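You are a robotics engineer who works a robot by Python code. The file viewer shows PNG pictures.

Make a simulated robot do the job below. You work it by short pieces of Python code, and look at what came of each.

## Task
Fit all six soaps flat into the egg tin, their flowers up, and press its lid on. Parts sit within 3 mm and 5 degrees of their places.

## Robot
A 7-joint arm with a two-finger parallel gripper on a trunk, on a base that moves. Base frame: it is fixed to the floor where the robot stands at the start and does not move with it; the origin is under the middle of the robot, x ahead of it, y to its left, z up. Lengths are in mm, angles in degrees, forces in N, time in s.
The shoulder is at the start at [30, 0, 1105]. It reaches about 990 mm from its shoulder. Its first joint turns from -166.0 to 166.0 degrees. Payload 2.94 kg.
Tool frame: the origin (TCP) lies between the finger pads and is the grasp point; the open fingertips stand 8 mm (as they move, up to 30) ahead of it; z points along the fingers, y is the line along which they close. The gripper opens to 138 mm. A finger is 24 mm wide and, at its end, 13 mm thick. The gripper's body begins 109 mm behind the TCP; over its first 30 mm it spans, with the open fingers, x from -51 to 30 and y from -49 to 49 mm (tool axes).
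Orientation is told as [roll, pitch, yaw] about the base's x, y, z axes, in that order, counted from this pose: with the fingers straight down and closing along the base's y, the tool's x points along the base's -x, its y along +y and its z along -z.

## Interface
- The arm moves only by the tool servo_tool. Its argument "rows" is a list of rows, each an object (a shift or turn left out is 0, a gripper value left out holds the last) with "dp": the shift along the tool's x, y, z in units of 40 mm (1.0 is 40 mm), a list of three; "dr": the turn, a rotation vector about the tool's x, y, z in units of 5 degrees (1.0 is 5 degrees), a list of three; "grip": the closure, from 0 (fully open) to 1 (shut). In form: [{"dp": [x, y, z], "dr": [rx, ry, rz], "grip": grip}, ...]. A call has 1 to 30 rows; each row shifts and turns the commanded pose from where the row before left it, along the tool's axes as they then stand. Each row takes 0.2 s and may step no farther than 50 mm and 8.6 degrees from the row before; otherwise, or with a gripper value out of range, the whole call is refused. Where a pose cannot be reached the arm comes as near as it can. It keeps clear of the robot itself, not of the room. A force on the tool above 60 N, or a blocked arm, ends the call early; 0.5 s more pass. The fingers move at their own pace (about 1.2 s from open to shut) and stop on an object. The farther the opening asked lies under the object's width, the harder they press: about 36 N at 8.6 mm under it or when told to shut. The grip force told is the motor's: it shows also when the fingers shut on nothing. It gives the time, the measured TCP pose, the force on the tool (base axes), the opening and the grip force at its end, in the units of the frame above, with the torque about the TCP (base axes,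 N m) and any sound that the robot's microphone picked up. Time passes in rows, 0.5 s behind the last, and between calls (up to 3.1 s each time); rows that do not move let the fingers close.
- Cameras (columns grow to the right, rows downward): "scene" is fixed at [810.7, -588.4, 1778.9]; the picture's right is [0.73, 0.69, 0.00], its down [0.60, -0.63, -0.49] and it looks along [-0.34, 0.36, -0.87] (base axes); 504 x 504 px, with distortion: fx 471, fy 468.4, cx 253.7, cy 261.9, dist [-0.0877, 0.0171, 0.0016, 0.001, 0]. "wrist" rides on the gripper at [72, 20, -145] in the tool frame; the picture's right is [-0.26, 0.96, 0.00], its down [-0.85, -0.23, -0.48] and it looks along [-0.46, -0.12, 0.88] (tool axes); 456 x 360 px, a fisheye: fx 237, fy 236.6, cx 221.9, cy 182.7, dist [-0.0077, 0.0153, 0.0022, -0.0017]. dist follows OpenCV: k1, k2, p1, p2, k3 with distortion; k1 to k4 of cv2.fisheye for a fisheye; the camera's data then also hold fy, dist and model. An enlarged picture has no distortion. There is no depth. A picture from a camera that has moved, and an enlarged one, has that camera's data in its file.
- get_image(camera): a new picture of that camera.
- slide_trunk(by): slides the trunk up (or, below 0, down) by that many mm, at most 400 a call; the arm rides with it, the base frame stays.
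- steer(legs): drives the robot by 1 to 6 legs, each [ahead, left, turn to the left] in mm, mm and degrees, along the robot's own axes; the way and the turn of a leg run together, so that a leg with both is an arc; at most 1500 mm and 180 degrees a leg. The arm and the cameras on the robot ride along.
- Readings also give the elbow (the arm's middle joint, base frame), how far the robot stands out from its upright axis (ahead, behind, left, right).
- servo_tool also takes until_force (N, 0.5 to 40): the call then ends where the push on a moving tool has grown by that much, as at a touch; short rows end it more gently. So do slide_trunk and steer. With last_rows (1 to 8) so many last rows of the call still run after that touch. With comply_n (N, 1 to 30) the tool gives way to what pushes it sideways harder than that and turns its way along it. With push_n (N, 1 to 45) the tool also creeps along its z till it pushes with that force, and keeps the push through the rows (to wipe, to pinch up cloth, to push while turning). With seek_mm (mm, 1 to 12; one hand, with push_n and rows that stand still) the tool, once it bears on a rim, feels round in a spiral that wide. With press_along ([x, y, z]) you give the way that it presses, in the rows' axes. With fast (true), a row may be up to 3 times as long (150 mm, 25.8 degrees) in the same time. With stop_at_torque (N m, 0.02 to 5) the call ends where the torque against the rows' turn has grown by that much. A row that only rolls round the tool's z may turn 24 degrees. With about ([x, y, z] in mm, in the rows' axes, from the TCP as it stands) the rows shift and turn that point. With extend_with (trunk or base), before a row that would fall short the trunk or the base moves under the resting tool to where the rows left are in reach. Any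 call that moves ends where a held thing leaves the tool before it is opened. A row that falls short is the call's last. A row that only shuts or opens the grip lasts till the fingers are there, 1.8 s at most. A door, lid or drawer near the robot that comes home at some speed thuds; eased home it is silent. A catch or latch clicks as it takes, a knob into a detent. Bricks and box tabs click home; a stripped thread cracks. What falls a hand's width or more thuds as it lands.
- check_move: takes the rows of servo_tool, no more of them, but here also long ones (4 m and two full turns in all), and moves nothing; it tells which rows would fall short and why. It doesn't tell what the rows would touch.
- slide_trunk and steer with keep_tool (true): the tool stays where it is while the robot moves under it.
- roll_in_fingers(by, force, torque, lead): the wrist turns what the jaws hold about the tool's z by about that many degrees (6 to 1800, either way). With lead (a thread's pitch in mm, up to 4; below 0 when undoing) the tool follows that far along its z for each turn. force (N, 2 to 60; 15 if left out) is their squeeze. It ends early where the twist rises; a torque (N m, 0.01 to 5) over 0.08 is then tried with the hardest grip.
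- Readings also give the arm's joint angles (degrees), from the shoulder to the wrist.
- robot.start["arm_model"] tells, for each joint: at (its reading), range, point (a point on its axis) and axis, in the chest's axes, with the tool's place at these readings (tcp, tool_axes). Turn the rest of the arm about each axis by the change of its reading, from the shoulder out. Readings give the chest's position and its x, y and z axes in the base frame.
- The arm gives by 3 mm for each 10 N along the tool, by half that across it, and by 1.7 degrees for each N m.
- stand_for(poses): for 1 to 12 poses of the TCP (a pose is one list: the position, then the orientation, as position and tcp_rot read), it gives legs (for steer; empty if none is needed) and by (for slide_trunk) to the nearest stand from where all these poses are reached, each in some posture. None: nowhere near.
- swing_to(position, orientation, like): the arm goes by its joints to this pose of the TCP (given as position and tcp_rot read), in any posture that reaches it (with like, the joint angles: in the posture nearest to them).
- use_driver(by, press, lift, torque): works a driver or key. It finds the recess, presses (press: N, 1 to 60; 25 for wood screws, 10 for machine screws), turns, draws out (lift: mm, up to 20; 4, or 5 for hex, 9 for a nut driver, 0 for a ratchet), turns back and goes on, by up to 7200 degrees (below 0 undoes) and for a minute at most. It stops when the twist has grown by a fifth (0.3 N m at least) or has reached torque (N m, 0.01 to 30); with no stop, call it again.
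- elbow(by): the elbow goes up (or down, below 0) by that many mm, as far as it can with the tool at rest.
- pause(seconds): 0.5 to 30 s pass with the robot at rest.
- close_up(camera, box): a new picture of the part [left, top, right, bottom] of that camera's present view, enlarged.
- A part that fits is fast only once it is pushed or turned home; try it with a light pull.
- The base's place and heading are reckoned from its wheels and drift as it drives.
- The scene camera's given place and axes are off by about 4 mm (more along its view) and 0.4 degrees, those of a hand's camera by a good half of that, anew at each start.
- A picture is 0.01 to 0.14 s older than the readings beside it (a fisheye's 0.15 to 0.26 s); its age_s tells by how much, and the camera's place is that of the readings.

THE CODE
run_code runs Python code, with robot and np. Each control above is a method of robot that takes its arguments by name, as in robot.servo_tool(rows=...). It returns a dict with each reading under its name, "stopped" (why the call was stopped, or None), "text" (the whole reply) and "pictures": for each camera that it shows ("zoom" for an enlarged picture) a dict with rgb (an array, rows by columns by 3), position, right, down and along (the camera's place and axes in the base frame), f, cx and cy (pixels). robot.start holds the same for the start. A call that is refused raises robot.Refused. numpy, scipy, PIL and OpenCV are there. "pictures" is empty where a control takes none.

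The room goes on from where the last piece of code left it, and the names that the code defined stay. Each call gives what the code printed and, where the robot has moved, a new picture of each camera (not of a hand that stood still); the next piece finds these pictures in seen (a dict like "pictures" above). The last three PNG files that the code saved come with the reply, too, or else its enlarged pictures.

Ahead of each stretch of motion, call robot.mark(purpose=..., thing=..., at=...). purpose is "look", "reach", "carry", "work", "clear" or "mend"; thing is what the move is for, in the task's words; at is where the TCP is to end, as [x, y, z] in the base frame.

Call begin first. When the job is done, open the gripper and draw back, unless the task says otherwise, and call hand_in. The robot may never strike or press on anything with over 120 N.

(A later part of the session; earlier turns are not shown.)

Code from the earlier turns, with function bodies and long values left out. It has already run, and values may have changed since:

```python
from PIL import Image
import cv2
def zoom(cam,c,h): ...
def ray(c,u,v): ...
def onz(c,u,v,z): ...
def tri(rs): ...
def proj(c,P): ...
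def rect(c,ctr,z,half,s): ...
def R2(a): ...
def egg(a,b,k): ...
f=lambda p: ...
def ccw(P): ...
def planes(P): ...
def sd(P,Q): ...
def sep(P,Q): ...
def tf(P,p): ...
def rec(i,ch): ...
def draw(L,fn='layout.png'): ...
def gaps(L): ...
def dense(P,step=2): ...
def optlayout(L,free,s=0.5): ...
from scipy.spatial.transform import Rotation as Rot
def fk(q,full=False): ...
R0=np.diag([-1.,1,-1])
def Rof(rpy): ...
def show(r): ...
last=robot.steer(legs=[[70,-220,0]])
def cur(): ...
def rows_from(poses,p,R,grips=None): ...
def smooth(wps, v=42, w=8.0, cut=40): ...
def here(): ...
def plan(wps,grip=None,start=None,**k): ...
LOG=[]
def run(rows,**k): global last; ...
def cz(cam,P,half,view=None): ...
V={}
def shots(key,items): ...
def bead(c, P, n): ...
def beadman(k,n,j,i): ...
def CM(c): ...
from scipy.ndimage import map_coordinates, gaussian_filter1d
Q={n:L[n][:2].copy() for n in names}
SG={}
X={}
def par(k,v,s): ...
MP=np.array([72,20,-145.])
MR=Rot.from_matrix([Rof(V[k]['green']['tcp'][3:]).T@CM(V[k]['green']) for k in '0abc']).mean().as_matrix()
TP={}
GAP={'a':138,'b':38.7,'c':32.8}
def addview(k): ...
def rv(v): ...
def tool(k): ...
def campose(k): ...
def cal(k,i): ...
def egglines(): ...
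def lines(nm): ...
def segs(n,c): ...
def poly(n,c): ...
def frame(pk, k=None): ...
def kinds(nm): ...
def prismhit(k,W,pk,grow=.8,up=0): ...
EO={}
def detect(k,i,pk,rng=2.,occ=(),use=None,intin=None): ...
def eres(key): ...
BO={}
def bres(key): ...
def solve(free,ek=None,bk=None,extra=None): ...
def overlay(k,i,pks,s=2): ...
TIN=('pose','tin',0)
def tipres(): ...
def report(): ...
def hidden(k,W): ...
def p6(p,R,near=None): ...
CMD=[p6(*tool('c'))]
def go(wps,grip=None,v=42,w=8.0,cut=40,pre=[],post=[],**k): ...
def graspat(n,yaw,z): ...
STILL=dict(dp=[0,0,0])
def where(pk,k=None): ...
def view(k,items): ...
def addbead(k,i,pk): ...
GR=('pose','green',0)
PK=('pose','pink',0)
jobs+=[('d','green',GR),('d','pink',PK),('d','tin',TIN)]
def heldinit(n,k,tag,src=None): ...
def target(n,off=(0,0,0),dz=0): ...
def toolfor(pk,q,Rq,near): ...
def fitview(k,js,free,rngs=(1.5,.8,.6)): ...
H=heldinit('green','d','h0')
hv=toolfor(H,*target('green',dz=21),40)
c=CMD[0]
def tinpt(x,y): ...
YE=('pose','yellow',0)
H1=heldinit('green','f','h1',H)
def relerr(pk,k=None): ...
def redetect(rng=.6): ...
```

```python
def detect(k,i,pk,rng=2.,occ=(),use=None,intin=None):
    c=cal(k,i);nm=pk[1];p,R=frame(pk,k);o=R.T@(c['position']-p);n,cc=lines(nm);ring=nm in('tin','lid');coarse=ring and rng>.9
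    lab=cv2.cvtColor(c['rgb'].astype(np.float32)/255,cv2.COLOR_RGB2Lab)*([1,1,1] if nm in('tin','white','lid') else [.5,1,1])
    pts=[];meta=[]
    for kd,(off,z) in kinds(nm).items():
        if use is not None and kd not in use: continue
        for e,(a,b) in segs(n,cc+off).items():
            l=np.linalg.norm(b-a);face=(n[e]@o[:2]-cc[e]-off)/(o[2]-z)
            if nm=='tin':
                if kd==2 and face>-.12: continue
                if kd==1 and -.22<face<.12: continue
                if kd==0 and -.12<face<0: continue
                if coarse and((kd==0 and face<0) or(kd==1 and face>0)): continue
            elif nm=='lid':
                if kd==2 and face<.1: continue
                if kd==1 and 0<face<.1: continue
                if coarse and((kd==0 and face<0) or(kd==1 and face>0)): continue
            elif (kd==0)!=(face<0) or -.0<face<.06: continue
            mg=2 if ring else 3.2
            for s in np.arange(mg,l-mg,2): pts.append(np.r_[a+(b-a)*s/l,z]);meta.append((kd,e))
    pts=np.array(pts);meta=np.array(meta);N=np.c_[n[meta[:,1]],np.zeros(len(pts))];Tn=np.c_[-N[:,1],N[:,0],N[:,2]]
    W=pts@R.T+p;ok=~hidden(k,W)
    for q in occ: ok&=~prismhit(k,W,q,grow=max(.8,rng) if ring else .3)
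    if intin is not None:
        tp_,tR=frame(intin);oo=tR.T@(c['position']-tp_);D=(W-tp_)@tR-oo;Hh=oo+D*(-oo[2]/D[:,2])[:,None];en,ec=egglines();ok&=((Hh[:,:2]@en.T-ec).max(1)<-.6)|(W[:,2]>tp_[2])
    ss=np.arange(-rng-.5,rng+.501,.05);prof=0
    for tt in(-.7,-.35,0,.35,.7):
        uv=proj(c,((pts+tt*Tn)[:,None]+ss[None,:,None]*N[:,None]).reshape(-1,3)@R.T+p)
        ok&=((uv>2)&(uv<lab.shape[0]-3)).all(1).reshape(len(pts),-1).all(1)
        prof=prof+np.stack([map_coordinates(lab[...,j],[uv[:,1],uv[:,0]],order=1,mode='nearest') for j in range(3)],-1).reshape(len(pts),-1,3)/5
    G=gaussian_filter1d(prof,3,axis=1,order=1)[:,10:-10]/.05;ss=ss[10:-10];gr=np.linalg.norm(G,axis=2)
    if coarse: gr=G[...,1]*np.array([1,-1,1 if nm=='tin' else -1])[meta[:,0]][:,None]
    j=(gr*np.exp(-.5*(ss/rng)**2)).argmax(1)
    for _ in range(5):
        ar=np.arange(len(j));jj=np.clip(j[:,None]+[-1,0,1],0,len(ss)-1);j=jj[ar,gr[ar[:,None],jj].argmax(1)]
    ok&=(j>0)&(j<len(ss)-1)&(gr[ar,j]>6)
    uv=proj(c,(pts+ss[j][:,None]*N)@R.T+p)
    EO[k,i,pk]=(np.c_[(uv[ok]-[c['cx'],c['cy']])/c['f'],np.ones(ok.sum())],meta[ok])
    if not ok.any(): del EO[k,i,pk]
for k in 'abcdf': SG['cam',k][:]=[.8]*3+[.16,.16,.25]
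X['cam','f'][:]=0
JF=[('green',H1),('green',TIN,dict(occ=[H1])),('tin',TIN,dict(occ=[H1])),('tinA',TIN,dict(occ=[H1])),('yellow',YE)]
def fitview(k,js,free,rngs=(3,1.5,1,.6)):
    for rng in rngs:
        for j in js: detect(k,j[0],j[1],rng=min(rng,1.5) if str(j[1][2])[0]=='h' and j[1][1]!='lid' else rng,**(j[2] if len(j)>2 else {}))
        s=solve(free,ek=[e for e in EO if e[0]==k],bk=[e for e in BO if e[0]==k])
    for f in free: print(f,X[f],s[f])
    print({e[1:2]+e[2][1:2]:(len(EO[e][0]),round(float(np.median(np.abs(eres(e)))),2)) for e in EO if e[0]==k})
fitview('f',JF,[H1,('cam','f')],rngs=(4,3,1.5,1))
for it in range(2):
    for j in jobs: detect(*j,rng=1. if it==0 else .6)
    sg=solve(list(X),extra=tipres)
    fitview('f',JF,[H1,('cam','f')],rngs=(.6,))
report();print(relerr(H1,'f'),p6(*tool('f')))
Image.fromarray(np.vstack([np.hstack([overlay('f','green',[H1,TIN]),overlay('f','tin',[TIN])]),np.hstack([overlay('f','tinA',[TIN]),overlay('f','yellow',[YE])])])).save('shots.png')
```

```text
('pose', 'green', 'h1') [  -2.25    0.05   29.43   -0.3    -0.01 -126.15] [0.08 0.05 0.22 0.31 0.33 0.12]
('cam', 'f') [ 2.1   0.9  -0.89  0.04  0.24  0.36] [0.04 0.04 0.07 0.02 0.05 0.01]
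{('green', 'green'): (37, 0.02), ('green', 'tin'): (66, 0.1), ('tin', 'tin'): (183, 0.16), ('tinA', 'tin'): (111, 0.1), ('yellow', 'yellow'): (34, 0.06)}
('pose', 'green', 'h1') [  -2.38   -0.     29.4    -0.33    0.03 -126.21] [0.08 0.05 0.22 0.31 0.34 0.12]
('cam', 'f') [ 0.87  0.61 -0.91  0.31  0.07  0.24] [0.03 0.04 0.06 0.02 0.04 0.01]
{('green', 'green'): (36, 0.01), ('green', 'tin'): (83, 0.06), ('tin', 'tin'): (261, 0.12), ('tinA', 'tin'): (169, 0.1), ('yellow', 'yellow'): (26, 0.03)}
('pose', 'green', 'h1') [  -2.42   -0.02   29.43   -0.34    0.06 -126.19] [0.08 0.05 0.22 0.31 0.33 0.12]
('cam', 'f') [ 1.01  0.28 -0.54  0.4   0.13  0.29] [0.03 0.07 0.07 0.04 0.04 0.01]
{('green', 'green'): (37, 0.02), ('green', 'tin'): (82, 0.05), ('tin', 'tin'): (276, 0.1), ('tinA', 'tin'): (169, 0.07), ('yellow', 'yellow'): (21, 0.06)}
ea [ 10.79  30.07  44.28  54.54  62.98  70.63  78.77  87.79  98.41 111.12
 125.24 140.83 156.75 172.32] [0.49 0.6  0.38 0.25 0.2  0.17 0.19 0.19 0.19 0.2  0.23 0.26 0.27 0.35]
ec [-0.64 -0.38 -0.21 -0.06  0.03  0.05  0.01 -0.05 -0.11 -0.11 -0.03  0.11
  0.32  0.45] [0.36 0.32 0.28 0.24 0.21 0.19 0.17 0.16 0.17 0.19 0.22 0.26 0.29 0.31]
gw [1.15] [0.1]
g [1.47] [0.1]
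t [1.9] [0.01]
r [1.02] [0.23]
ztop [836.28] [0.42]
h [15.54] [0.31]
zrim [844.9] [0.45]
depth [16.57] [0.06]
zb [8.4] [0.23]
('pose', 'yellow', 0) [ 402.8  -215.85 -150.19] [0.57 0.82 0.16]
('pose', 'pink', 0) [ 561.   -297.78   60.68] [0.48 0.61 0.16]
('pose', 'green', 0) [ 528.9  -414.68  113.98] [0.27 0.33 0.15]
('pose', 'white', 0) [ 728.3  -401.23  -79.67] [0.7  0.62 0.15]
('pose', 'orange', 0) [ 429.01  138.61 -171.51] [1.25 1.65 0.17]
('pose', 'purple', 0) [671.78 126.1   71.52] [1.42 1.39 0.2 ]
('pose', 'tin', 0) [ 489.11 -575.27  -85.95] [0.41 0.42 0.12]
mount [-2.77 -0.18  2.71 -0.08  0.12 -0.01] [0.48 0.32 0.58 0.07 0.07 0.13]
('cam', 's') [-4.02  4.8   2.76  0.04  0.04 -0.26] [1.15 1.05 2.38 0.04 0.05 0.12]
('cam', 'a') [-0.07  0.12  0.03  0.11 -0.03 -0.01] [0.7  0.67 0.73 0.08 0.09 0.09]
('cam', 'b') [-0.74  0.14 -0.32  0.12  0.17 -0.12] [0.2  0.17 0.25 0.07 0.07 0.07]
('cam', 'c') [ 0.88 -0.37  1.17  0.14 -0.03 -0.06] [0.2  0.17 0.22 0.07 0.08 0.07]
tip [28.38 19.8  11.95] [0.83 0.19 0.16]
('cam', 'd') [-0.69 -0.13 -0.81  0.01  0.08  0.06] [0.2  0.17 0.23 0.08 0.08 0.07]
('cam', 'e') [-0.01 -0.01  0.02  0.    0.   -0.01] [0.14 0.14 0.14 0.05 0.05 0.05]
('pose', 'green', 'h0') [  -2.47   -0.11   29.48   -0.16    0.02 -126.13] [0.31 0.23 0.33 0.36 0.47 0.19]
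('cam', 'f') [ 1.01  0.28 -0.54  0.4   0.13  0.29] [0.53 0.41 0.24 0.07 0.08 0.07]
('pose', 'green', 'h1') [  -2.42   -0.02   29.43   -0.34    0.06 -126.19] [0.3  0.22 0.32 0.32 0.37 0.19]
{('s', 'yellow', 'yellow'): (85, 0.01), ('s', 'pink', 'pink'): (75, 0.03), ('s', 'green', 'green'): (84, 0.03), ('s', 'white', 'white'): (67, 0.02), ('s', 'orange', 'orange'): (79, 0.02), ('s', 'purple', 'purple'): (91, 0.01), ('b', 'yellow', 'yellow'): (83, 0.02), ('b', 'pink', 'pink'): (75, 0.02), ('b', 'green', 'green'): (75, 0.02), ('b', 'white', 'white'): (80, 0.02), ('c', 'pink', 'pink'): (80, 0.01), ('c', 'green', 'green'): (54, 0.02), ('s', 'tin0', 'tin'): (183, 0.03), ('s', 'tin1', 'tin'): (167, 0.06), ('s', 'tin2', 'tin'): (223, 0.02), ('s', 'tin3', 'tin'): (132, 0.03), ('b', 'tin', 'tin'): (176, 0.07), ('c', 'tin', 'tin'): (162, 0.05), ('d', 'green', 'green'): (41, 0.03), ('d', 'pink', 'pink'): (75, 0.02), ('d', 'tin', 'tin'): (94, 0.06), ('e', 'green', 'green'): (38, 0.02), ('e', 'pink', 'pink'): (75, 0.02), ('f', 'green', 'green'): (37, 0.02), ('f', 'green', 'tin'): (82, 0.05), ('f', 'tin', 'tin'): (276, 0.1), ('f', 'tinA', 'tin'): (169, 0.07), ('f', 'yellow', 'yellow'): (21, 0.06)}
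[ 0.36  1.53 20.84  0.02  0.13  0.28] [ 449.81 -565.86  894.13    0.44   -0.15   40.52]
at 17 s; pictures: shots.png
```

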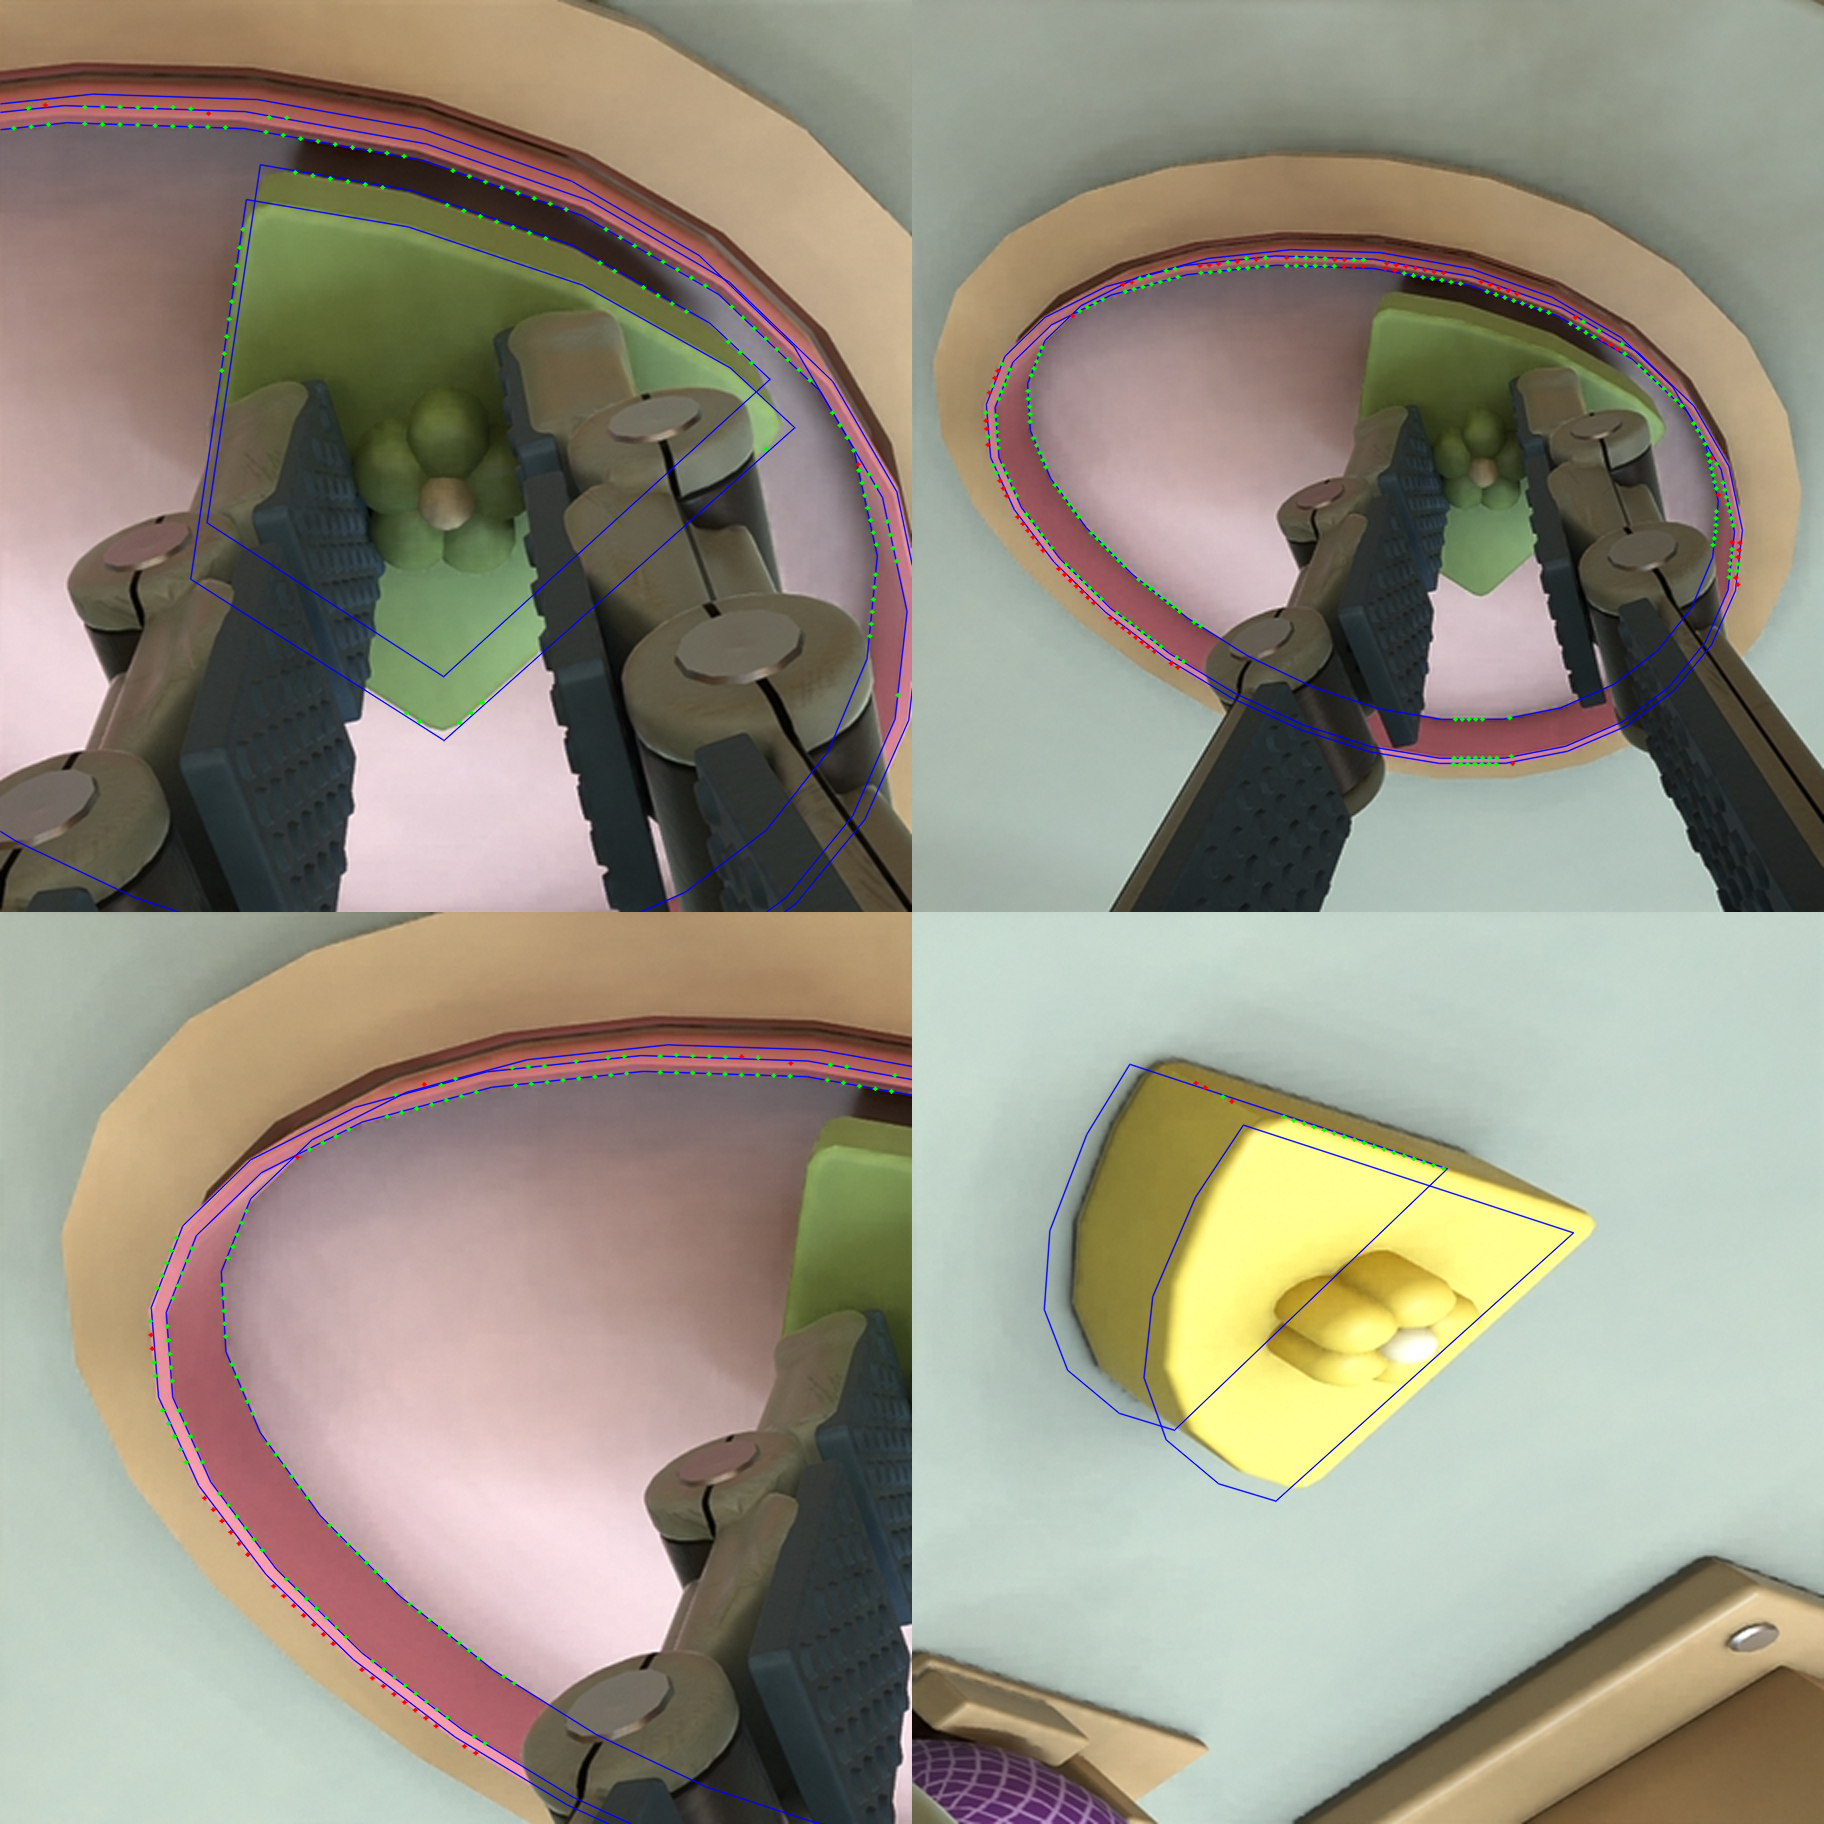

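```python
del EO['f','yellow',YE]
BO['f','yellow',YE]=np.array([(1411-912)/2,(1346-912)/2])
par('zi',-.3,1.);par('zi2',-.3,1.)
def kinds(nm):
    if nm=='tin': return {0:(0,X['zi'][0]),1:(X['t'][0],0),2:(0,-X['depth'][0])}
    if nm=='lid': return {0:(X['li'][0],0),1:(X['lo'][0],0),2:(X['lo'][0],-X['lh'][0])}
    return {0:(0,0),1:(0,-X['h'][0])}
del X['zi2']
sg=solve(list(X),extra=lambda:np.r_[tipres(),bres(('f','yellow',YE))/.3])
del BO['f','yellow',YE]
for rng in (1.5,1.,.6):
    for j in jobs: detect(*j,rng=min(rng,1.))
    for j in JF: detect('f',j[0],j[1],rng=rng,**(j[2] if len(j)>2 else {}))
    sg=solve(list(X),extra=tipres)
report();print(relerr(H1,'f'),p6(*tool('f')))
a=cz('wrist',tinpt(75,28),14);b=cz('wrist',tinpt(35,-55),14)
Image.fromarray(np.vstack([np.hstack([cv2.resize(z['rgb'],(912,912),interpolation=cv2.INTER_CUBIC) for z in(a,b)]),np.hstack([overlay('f','tin',[TIN]),overlay('f','yellow',[YE])])])).save('shots.png')
```

```text
ea [ 10.72  29.59  43.94  54.47  63.05  70.78  78.85  87.79  98.41 111.11
 125.24 140.76 156.61 172.46] [0.47 0.55 0.36 0.25 0.2  0.18 0.2  0.18 0.2  0.19 0.22 0.25 0.29 0.44]
ec [-0.5  -0.33 -0.1   0.06  0.15  0.16  0.1   0.02 -0.03 -0.02  0.09  0.23
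  0.44  0.63] [0.35 0.32 0.28 0.24 0.21 0.19 0.17 0.16 0.17 0.19 0.22 0.26 0.29 0.31]
gw [1.23] [0.09]
g [1.48] [0.1]
t [1.44] [0.02]
r [1.07] [0.23]
ztop [836.23] [0.42]
h [15.71] [0.31]
zrim [846.19] [0.45]
depth [17.75] [0.07]
zb [8.38] [0.22]
('pose', 'yellow', 0) [ 402.54 -215.76 -150.11] [0.57 0.82 0.16]
('pose', 'pink', 0) [ 561.07 -297.65   60.7 ] [0.49 0.61 0.16]
('pose', 'green', 0) [ 528.95 -414.72  114.04] [0.27 0.33 0.15]
('pose', 'white', 0) [ 728.56 -401.07  -79.64] [0.7  0.62 0.15]
('pose', 'orange', 0) [ 428.67  138.77 -171.44] [1.25 1.65 0.17]
('pose', 'purple', 0) [671.64 126.24  71.65] [1.42 1.39 0.19]
('pose', 'tin', 0) [ 489.23 -575.49  -85.99] [0.41 0.42 0.12]
mount [-2.56 -0.01  2.61 -0.04  0.07 -0.01] [0.47 0.32 0.58 0.07 0.07 0.13]
('cam', 's') [-2.62  5.85  3.64 -0.02  0.1  -0.22] [1.13 1.03 2.38 0.04 0.05 0.12]
('cam', 'a') [-0.19  0.07 -0.02  0.13 -0.    0.01] [0.7  0.67 0.73 0.08 0.09 0.09]
('cam', 'b') [-0.66  0.16 -0.24  0.09  0.14 -0.07] [0.2  0.17 0.25 0.07 0.07 0.07]
('cam', 'c') [ 0.98 -0.39  1.17  0.14 -0.02 -0.01] [0.2  0.17 0.22 0.07 0.08 0.07]
tip [28.37 19.81 11.97] [0.82 0.19 0.16]
('cam', 'd') [-0.61 -0.16 -0.84  0.03  0.11  0.11] [0.2  0.17 0.23 0.08 0.09 0.07]
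('cam', 'e') [-0.02 -0.02  0.   -0.    0.    0.01] [0.14 0.14 0.14 0.05 0.05 0.05]
('pose', 'green', 'h0') [  -2.48   -0.1    29.47   -0.16    0.01 -126.12] [0.31 0.23 0.33 0.36 0.47 0.19]
('cam', 'f') [ 0.97  0.78 -0.31  0.18  0.07 -0.18] [0.53 0.41 0.24 0.07 0.08 0.07]
('pose', 'green', 'h1') [  -2.44   -0.02   29.43   -0.33    0.09 -126.17] [0.3  0.22 0.32 0.32 0.37 0.19]
zi [-1.3] [0.05]
{('s', 'yellow', 'yellow'): (85, 0.02), ('s', 'pink', 'pink'): (75, 0.03), ('s', 'green', 'green'): (85, 0.01), ('s', 'white', 'white'): (67, 0.03), ('s', 'orange', 'orange'): (79, 0.03), ('s', 'purple', 'purple'): (91, 0.01), ('b', 'yellow', 'yellow'): (82, 0.01), ('b', 'pink', 'pink'): (75, 0.02), ('b', 'green', 'green'): (76, 0.02), ('b', 'white', 'white'): (80, 0.03), ('c', 'pink', 'pink'): (80, 0.02), ('c', 'green', 'green'): (54, 0.02), ('s', 'tin0', 'tin'): (154, 0.04), ('s', 'tin1', 'tin'): (168, 0.06), ('s', 'tin2', 'tin'): (223, 0.03), ('s', 'tin3', 'tin'): (82, 0.05), ('b', 'tin', 'tin'): (175, 0.03), ('c', 'tin', 'tin'): (140, 0.05), ('d', 'green', 'green'): (41, 0.03), ('d', 'pink', 'pink'): (75, 0.03), ('d', 'tin', 'tin'): (74, 0.08), ('e', 'green', 'green'): (38, 0.02), ('e', 'pink', 'pink'): (75, 0.02), ('f', 'green', 'green'): (37, 0.01), ('f', 'green', 'tin'): (71, 0.03), ('f', 'tin', 'tin'): (242, 0.04), ('f', 'tinA', 'tin'): (148, 0.03), ('f', 'yellow', 'yellow'): (48, 0.02)}
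[-0.22  1.47 20.79  0.03 -0.1  -0.13] [ 449.78 -565.36  894.37    0.23   -0.06   40.04]
at 17 s; pictures: shots.png
```

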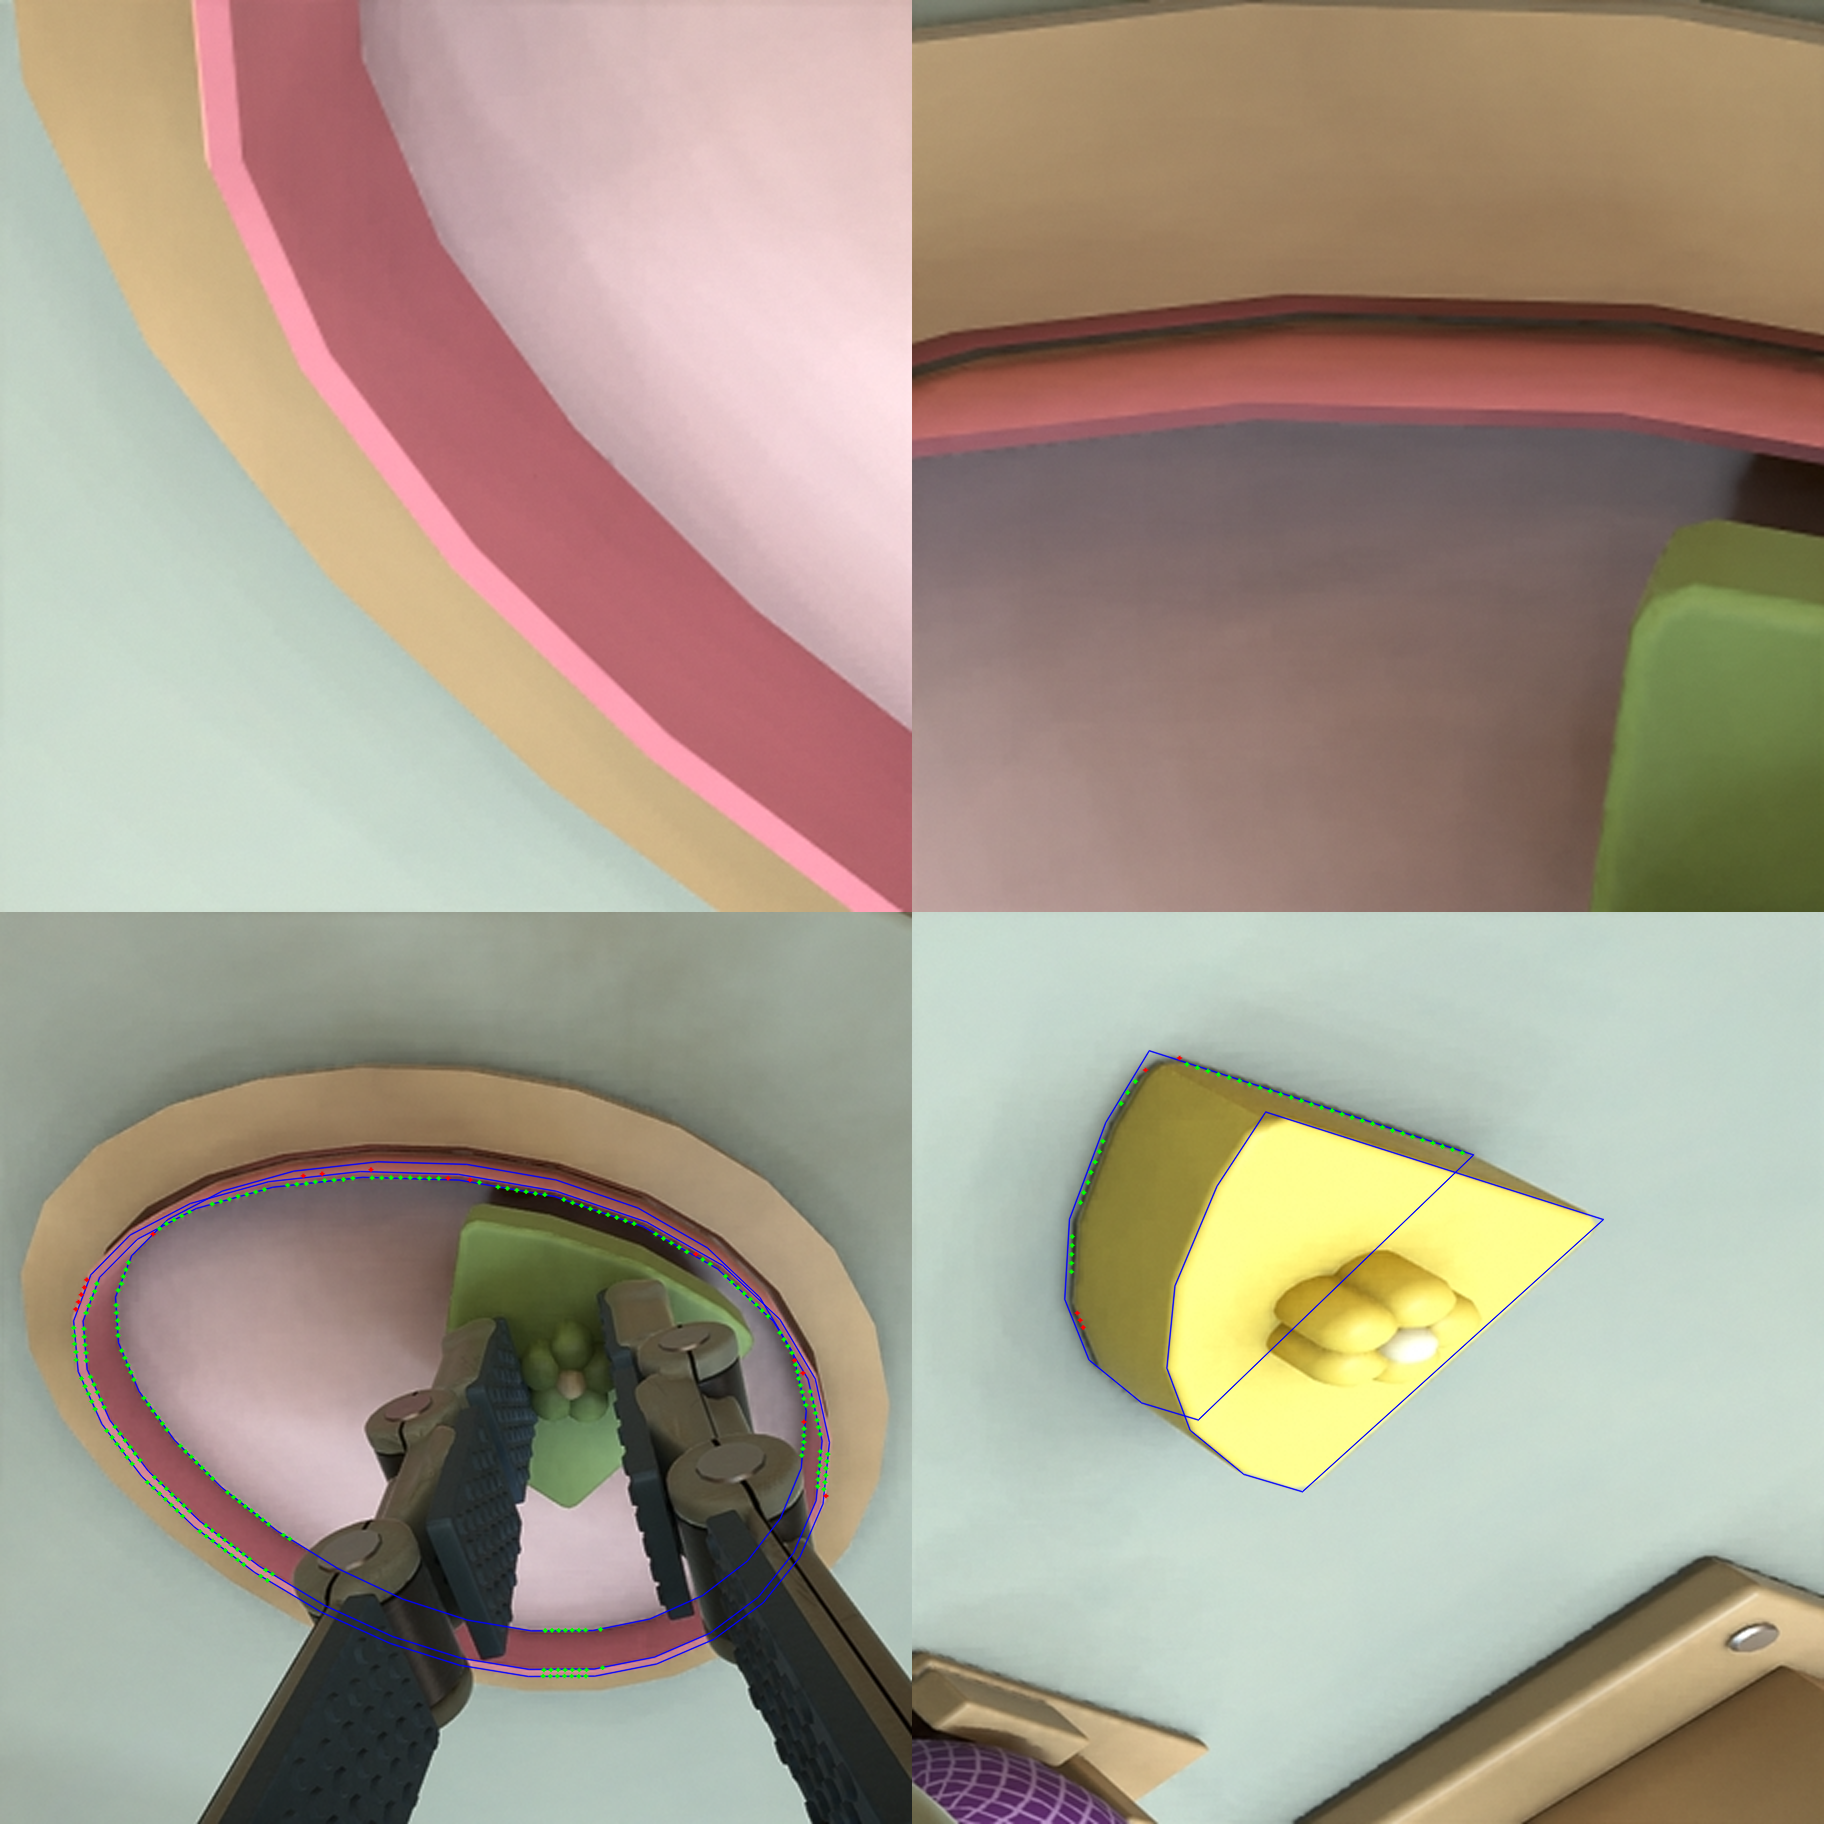

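```python
def lower(pk,k,off,dz,**kw):
    CMD[0]=p6(*tool(k));c=CMD[0];t=toolfor(pk,*target(pk[1],off,dz),c[5]);t[3:5]=c[3:5]
    # keep the tilt as it is; aim the soap's middle height at the target
    q,Rq=target(pk[1],off,dz);t[:3]=q-Rof(t[3:])@X[pk][:3]
    m=t.copy();m[2]=c[2]-min(2.5,(c[2]-t[2])/2)
    return go([m,t],v=5,cut=1,post=[STILL]*2,until_force=kw.pop('until_force',4),**kw)
lower(H1,'f',np.array([0,-.2,0]),5)
def hview(k,pk,extra={}):
    view(k,dict(near=(where(pk,k),48),tin=(frame(TIN)[0],102),**extra))
hview('g',H1,dict(tinA=(tinpt(50,0),60)))
H2=heldinit('green','g','h2',H1);SG[H2][:]=[.5,.3,.4,.4,1,1];addbead('g','near',H2)
fitview('g',[('near',H2)]+[(i,TIN,dict(occ=[H2])) for i in('near','tin','tinA')],[H2,('cam','g')])
print(relerr(H2,'g'),p6(*tool('g')))
Image.fromarray(np.hstack([overlay('g','near',[H2,TIN]),overlay('g','tin',[TIN])])).save('shots.png')
```

```text
5 rows to [ 448.12 -565.7   878.58    0.23   -0.06   40.18]
{'stopped': None, 'time': 18.4, 'position': [447.9, -566.0, 878.7], 'tcp_rot': [0.1, 0.1, 40.1], 'force': [-0.1, 0.1, -0.5], 'wrist_torque': [-0.02, 0.02, 0.0], 'finger_gap': 19.5, 'finger_force': 13.5, 'joint angles': [43.9, 33.8, -0.5, 103.6, 0.5, 42.7, -84.9], 'chest position': [67.2, -223.0, 1106.9], 'robot x, y, heading': [65.0, -218.2, -0.3]}
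['mean force: [-0.41, 0.42, -0.34]', "joints allow a turn about the tool's z of: [300.0, -130.0]"]
Traceback (most recent call last):
  File "code24", line 9, in hview
    view(k,dict(near=(where(pk,k),48),tin=(frame(TIN)[0],102),**extra))
                      ~~~~~^^^^^^
  File "code18", line 2, in where
    p,R=frame(pk,k);return p+R@np.r_[X['bead',pk[1]],X['zb']] if ('bead',pk[1]) in X else p
        ~~~~~^^^^^^
  File "code15", line 65, in frame
    p,R=tool(k.lstrip('s'));return p+R@x[:3],R@R0@rv([x[3],x[4],0])@rv([0,0,x[5]])
        ~~~~^^^^^^^^^^^^^^^
  File "code15", line 33, in tool
    x=X['cam',k];return TP[k][0]+x[:3],rv(x[3:])@TP[k][1]
      ~^^^^^^^^^
KeyError: ('cam', 'g')
at 18 s; pictures: scene, wrist
```

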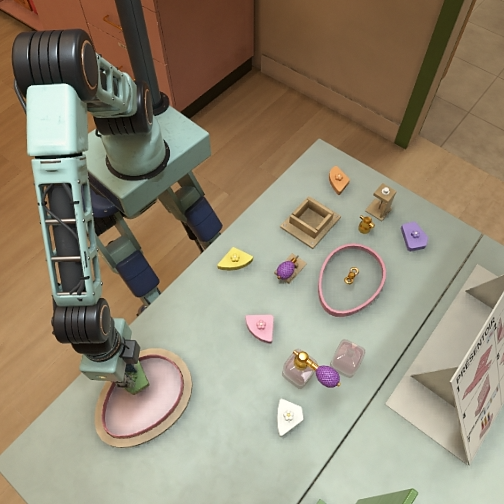

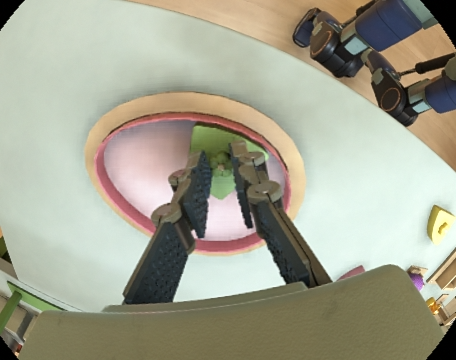

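```python
def view(k,items):
    shots(k,items);GAP[k]=last['finger_gap'];addview(k);SG['cam',k][:]=[.8]*3+[.14,.14,.2]
    for D in(EO,BO):
        for e in [e for e in D if e[0]==k]: del D[e]
IN={}
def hview(k,prev):
    n=prev[1];view(k,dict(near=(np.array(last['position'])-[0,0,29],50),tin=(frame(TIN)[0],102),tinA=(tinpt(50,0),58),tinB=(tinpt(-40,0),68)))
    pk=heldinit(n,k,'h'+k,prev);SG[pk][:]=[.7,.7,.4,.5,1,1.5];addbead(k,'near',pk);oc=[pk]+list(IN.values())
    fitview(k,[('near',pk,dict(intin=TIN,occ=list(IN.values())))]+[(i,TIN,dict(occ=oc)) for i in('near','tin','tinA','tinB')],[pk,('cam',k)])
    print('ERR',relerr(pk,k),p6(*tool(k)))
    Image.fromarray(np.hstack([overlay(k,'near',[pk,TIN]),overlay(k,'tin',[TIN]+list(IN.values()))])).save('shots.png');return pk
H2=hview('g',H1)
```

```text
('pose', 'green', 'hg') [  -2.36    0.     29.41   -0.44    0.04 -126.24] [0.18 0.1  0.32 0.35 0.35 0.17]
('cam', 'g') [ 0.52  1.55 -0.8   0.08 -0.22  0.12] [0.02 0.14 0.06 0.07 0.03 0.08]
{('near', 'green'): (15, 0.01), ('near', 'tin'): (102, 0.13), ('tin', 'tin'): (295, 0.09), ('tinA', 'tin'): (177, 0.03), ('tinB', 'tin'): (110, 0.11)}
ERR [-0.9   0.57  5.19  0.35 -0.22 -0.07] [ 448.81 -564.69  878.75    0.06   -0.19   40.19]
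at 18 s; pictures: shots.png
```

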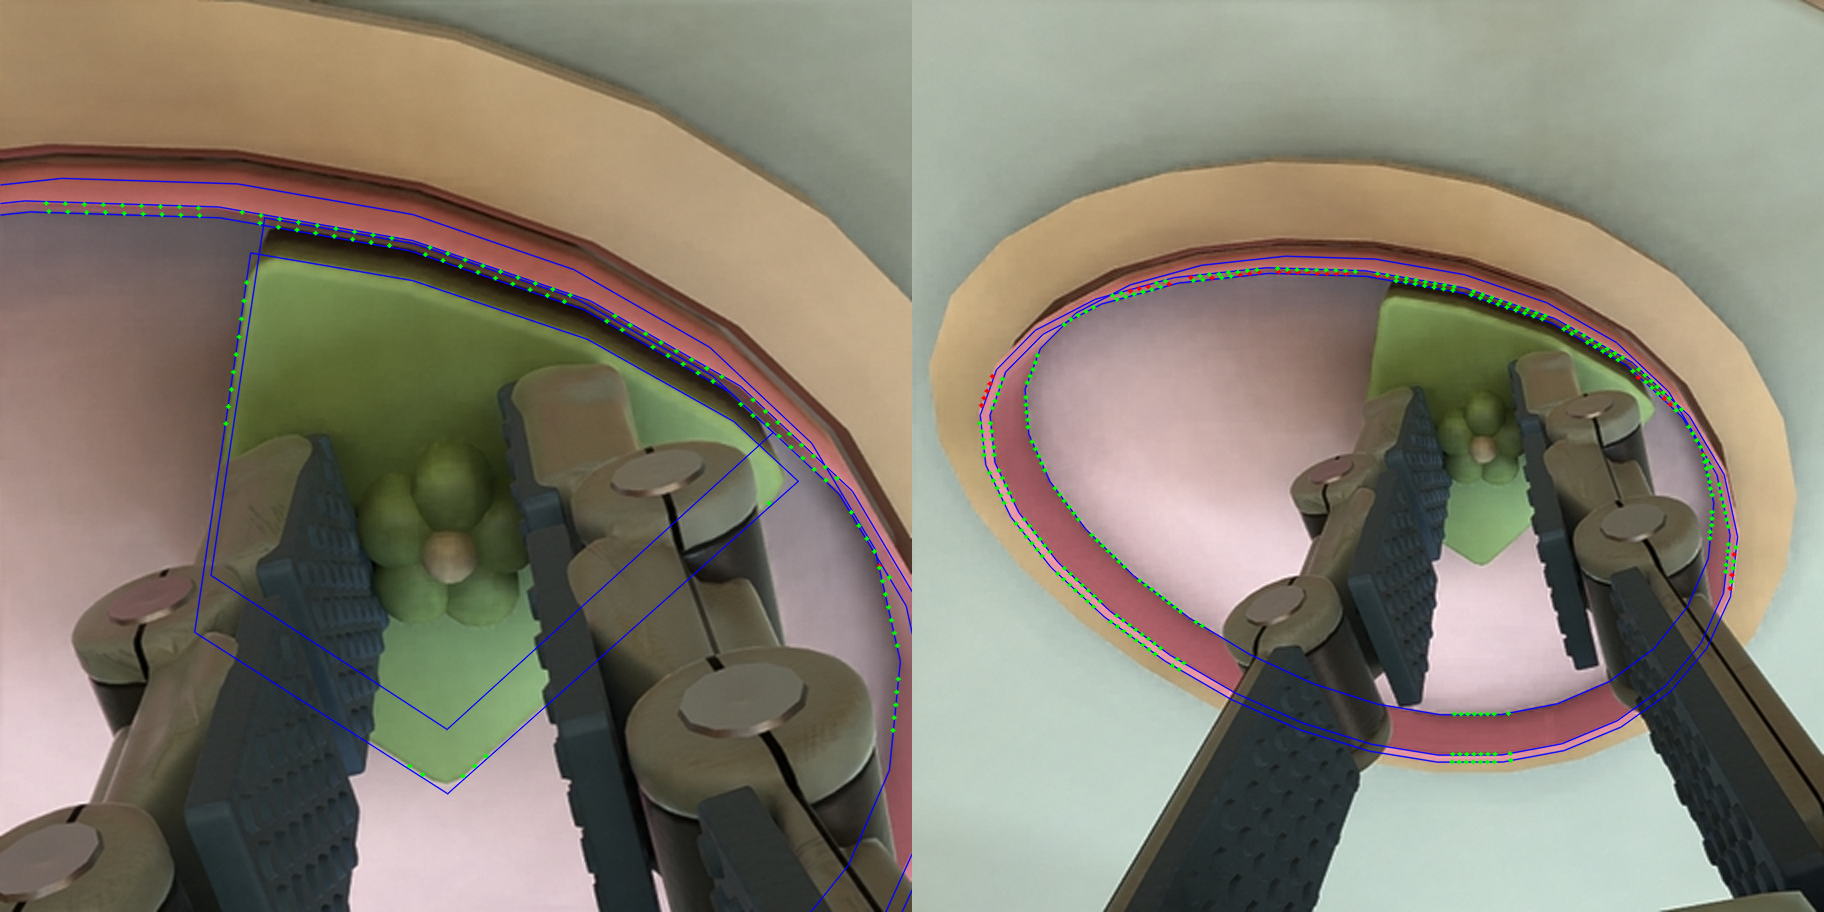

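```python
for k,pk,ii in(('f',H1,('green','tin','tinA')),('g',H2,('near','tin','tinA','tinB'))):
    for use,rg in(([0,1,2],(1,1)),([0,2],(1,1)),([0,2],(.6,.6))):
        fitview(k,[(i,TIN,dict(occ=[pk],use=use)) for i in ii],[('cam',k)],rngs=rg);print(k,use,rg,relerr(pk,k))
view('g2',dict(yellow=(where(YE),55)));V['g']['yellow']=V['g2']['yellow'];del X['cam','g2']
fitview('g',[('yellow',YE)],[('cam','g')],rngs=(2,1,.6));print(relerr(H2,'g'))
sg=solve(list(X),extra=tipres);print(relerr(H1,'f'),relerr(H2,'g'));print({k:X[k] for k in('zi','t','depth','zrim','mount','gw','g')})
for l in LOG[-2:]:
    q,Rq=fk(l['joint angles']);print(q+l['chest position'],p6(q,Rq)[3:])
for k in 'fg':
    c=V[k]['tin'];print(k,'fit',p6(*tool(k)),'read',c['tcp'],'cam',p6(c['position']-CM(c)@MR.T@MP,CM(c)@MR.T))
Image.fromarray(np.hstack([overlay('g','tinB',[H2,TIN]),overlay('g','yellow',[YE])])).save('shots.png')
```

```text
('cam', 'f') [ 1.08  0.78 -0.27  0.16  0.16 -0.18] [0.04 0.04 0.06 0.02 0.04 0.01]
{('green', 'green'): (37, 0.01), ('green', 'tin'): (65, 0.05), ('tin', 'tin'): (183, 0.08), ('tinA', 'tin'): (111, 0.04), ('yellow', 'yellow'): (48, 0.02)}
f [0, 1, 2] (1, 1) [-0.21  1.53 20.83 -0.06 -0.11 -0.14]
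('cam', 'f') [ 1.1   0.79 -0.19  0.14  0.22 -0.19] [0.04 0.04 0.07 0.02 0.05 0.01]
{('green', 'green'): (37, 0.01), ('green', 'tin'): (65, 0.05), ('tin', 'tin'): (130, 0.1), ('tinA', 'tin'): (73, 0.04), ('yellow', 'yellow'): (48, 0.02)}
f [0, 2] (1, 1) [-0.2   1.53 20.91 -0.12 -0.13 -0.14]
('cam', 'f') [ 0.99  0.76 -0.29  0.17  0.09 -0.18] [0.03 0.03 0.05 0.02 0.04 0.01]
{('green', 'green'): (37, 0.01), ('green', 'tin'): (70, 0.0), ('tin', 'tin'): (187, 0.05), ('tinA', 'tin'): (110, 0.0), ('yellow', 'yellow'): (48, 0.02)}
f [0, 2] (0.6, 0.6) [-0.2   1.48 20.81  0.01 -0.11 -0.14]
('cam', 'g') [ 0.88  1.79 -0.52  0.01  0.06 -0.05] [0.03 0.17 0.07 0.08 0.04 0.09]
{('near', 'green'): (15, 0.01), ('near', 'tin'): (56, 0.14), ('tin', 'tin'): (181, 0.05), ('tinA', 'tin'): (111, 0.04), ('tinB', 'tin'): (66, 0.11)}
g [0, 1, 2] (1, 1) [-1.08  0.81  5.46  0.07 -0.27 -0.24]
('cam', 'g') [ 0.91  1.93 -0.32 -0.    0.1  -0.16] [0.04 0.19 0.09 0.08 0.05 0.1 ]
{('near', 'green'): (15, 0.01), ('near', 'tin'): (57, 0.15), ('tin', 'tin'): (128, 0.09), ('tinA', 'tin'): (73, 0.04), ('tinB', 'tin'): (51, 0.14)}
g [0, 2] (1, 1) [-1.2   0.83  5.65  0.02 -0.28 -0.36]
('cam', 'g') [ 0.72  1.68 -0.65  0.04 -0.08  0.05] [0.02 0.15 0.06 0.07 0.04 0.08]
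{('near', 'green'): (15, 0.01), ('near', 'tin'): (59, 0.0), ('tin', 'tin'): (184, 0.04), ('tinA', 'tin'): (111, 0.01), ('tinB', 'tin'): (70, 0.05)}
g [0, 2] (0.6, 0.6) [-0.99  0.71  5.33  0.21 -0.25 -0.14]
('cam', 'g') [ 0.73  1.51 -0.59  0.13 -0.06  0.12] [0.02 0.04 0.05 0.03 0.03 0.01]
{('near', 'green'): (15, 0.01), ('near', 'tin'): (59, 0.01), ('tin', 'tin'): (184, 0.05), ('tinA', 'tin'): (111, 0.01), ('tinB', 'tin'): (70, 0.04), ('yellow', 'yellow'): (31, 0.01)}
[-0.88  0.7   5.39  0.19 -0.15 -0.07]
[-0.21  1.45 20.81  0.01 -0.15 -0.12] [-0.86  0.65  5.42  0.17 -0.16 -0.06]
{'zi': array([-1.29]), 't': array([1.44]), 'depth': array([17.76]), 'zrim': array([846.24]), 'mount': array([-2.58, -0.06,  2.55, -0.05,  0.04, -0.02]), 'gw': array([1.25]), 'g': array([1.47])}
[ 447.91 -566.5   895.63] [ 0.09  0.05 40.31]
[ 448.27 -565.26  880.45] [ 0.1  -0.05 40.22]
f fit [ 449.5  -565.72  894.47    0.21   -0.     40.03] read [ 448.1 -565.7  894.9    0.     0.    40.2] cam [ 449.51 -566.58  894.46    0.09    0.01   40.25]
g fit [ 448.73 -565.1   879.04    0.19   -0.08   40.17] read [ 447.9 -566.   878.7    0.1    0.1   40.1] cam [ 448.68 -566.49  880.39    0.18   -0.04   40.03]
at 18 s; pictures: shots.png
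```

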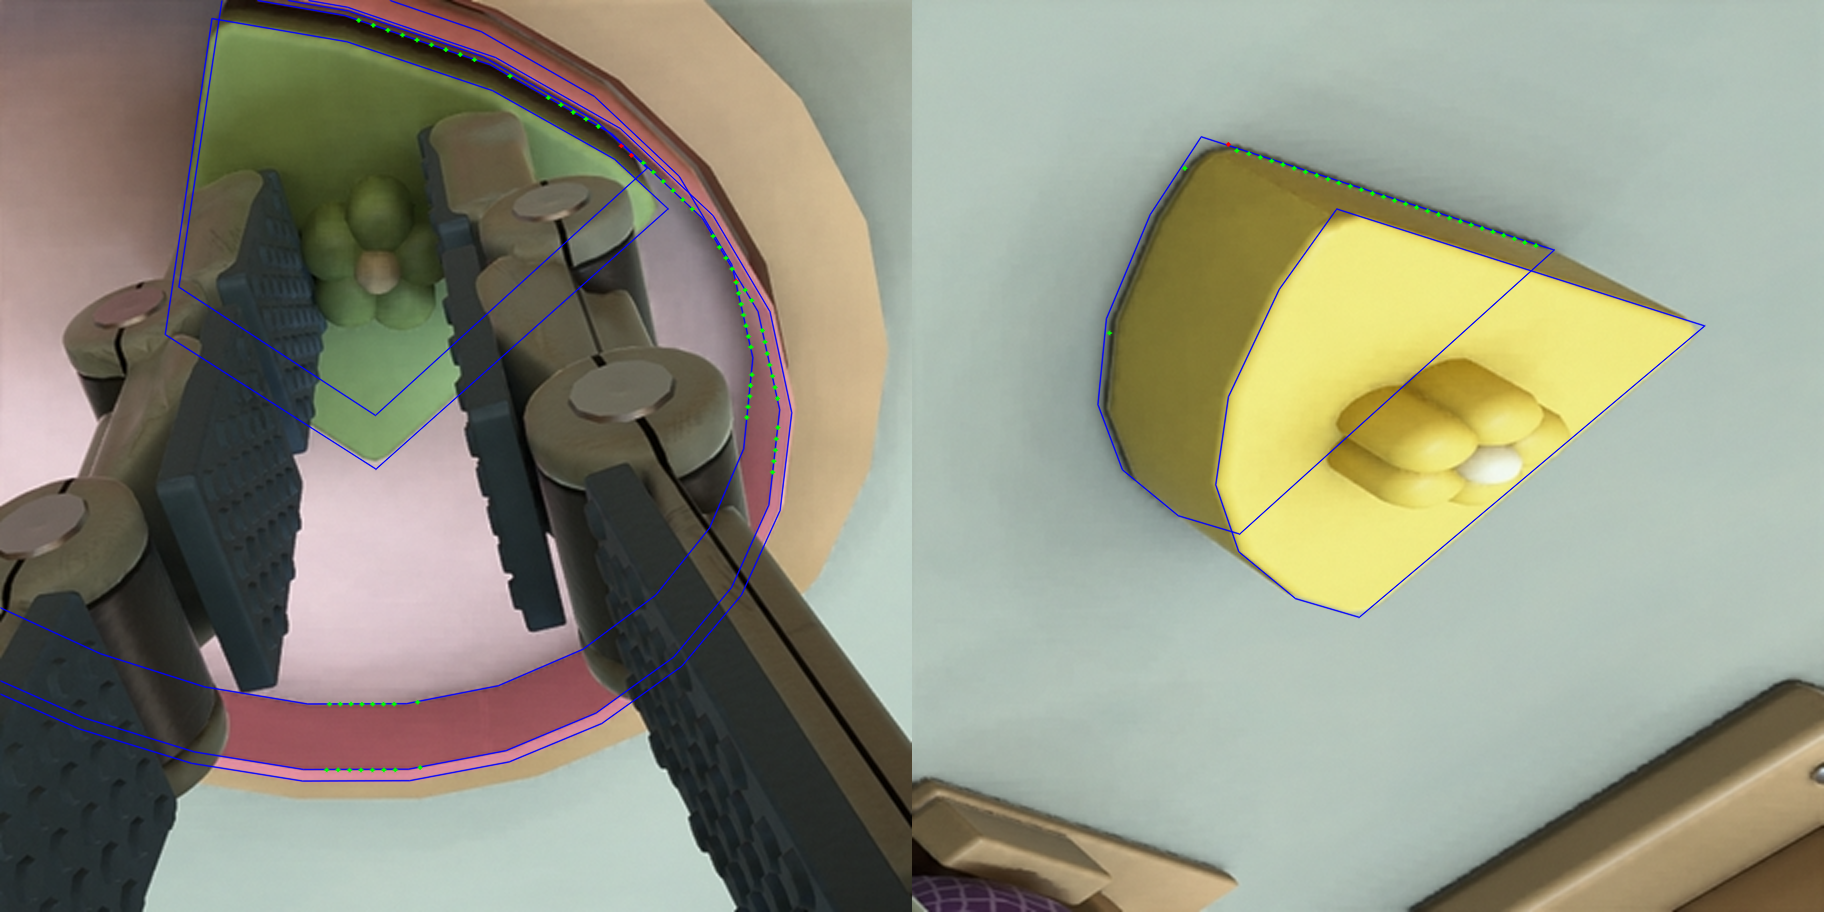

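```python
lower(H2,'g',np.array([0,-.2,0]),1.2)
def hview(k,prev):
    n=prev[1];view(k,dict(near=(np.array(last['position'])-[0,0,29],50),tin=(frame(TIN)[0],102),tinA=(tinpt(50,0),58),tinB=(tinpt(-40,0),68)))
    pk=heldinit(n,k,'h'+k,prev);SG[pk][:]=[.7,.7,.4,.5,1,1.5];addbead(k,'near',pk);oc=[pk]+list(IN.values())
    fitview(k,[('near',pk,dict(intin=TIN,occ=list(IN.values())))]+[(i,TIN,dict(occ=oc)) for i in('near','tin','tinA','tinB')],[pk,('cam',k)],rngs=(3,1.5,1,1))
    print('ERR',relerr(pk,k),p6(*tool(k)))
    Image.fromarray(np.hstack([overlay(k,'near',[pk,TIN]),overlay(k,'tin',[TIN]+list(IN.values()))])).save('shots.png');return pk
H3=hview('h',H1)
```

```text
3 rows to [ 447.94 -566.02  874.82    0.19   -0.08   40.23]
{'stopped': None, 'time': 19.6, 'position': [447.9, -566.8, 875.1], 'tcp_rot': [0.1, 0.1, 40.1], 'force': [0.2, -0.2, -0.2], 'wrist_torque': [0.02, 0.04, 0.02], 'finger_gap': 19.5, 'finger_force': 12.8, 'joint angles': [44.1, 34.2, -0.5, 103.7, 0.5, 42.2, -85.1], 'chest position': [67.3, -223.0, 1106.9], 'robot x, y, heading': [65.0, -218.2, -0.3]}
['mean force: [-0.12, -0.02, -0.36]', "joints allow a turn about the tool's z of: [300.0, -130.0]"]
('pose', 'green', 'hh') [  -2.6    -0.06   29.45   -0.4     0.02 -126.22] [0.18 0.1  0.32 0.35 0.34 0.17]
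('cam', 'h') [-0.54  0.75 -0.82  0.08 -0.04 -0.02] [0.03 0.17 0.08 0.08 0.04 0.09]
{('near', 'green'): (15, 0.01), ('near', 'tin'): (15, 0.05), ('tin', 'tin'): (145, 0.05), ('tinA', 'tin'): (105, 0.04), ('tinB', 'tin'): (43, 0.04)}
ERR [-0.06 -0.53  1.22  0.18 -0.19 -0.11] [ 447.48 -565.98  874.88    0.14   -0.05   40.09]
at 20 s; pictures: scene, wrist, shots.png
```

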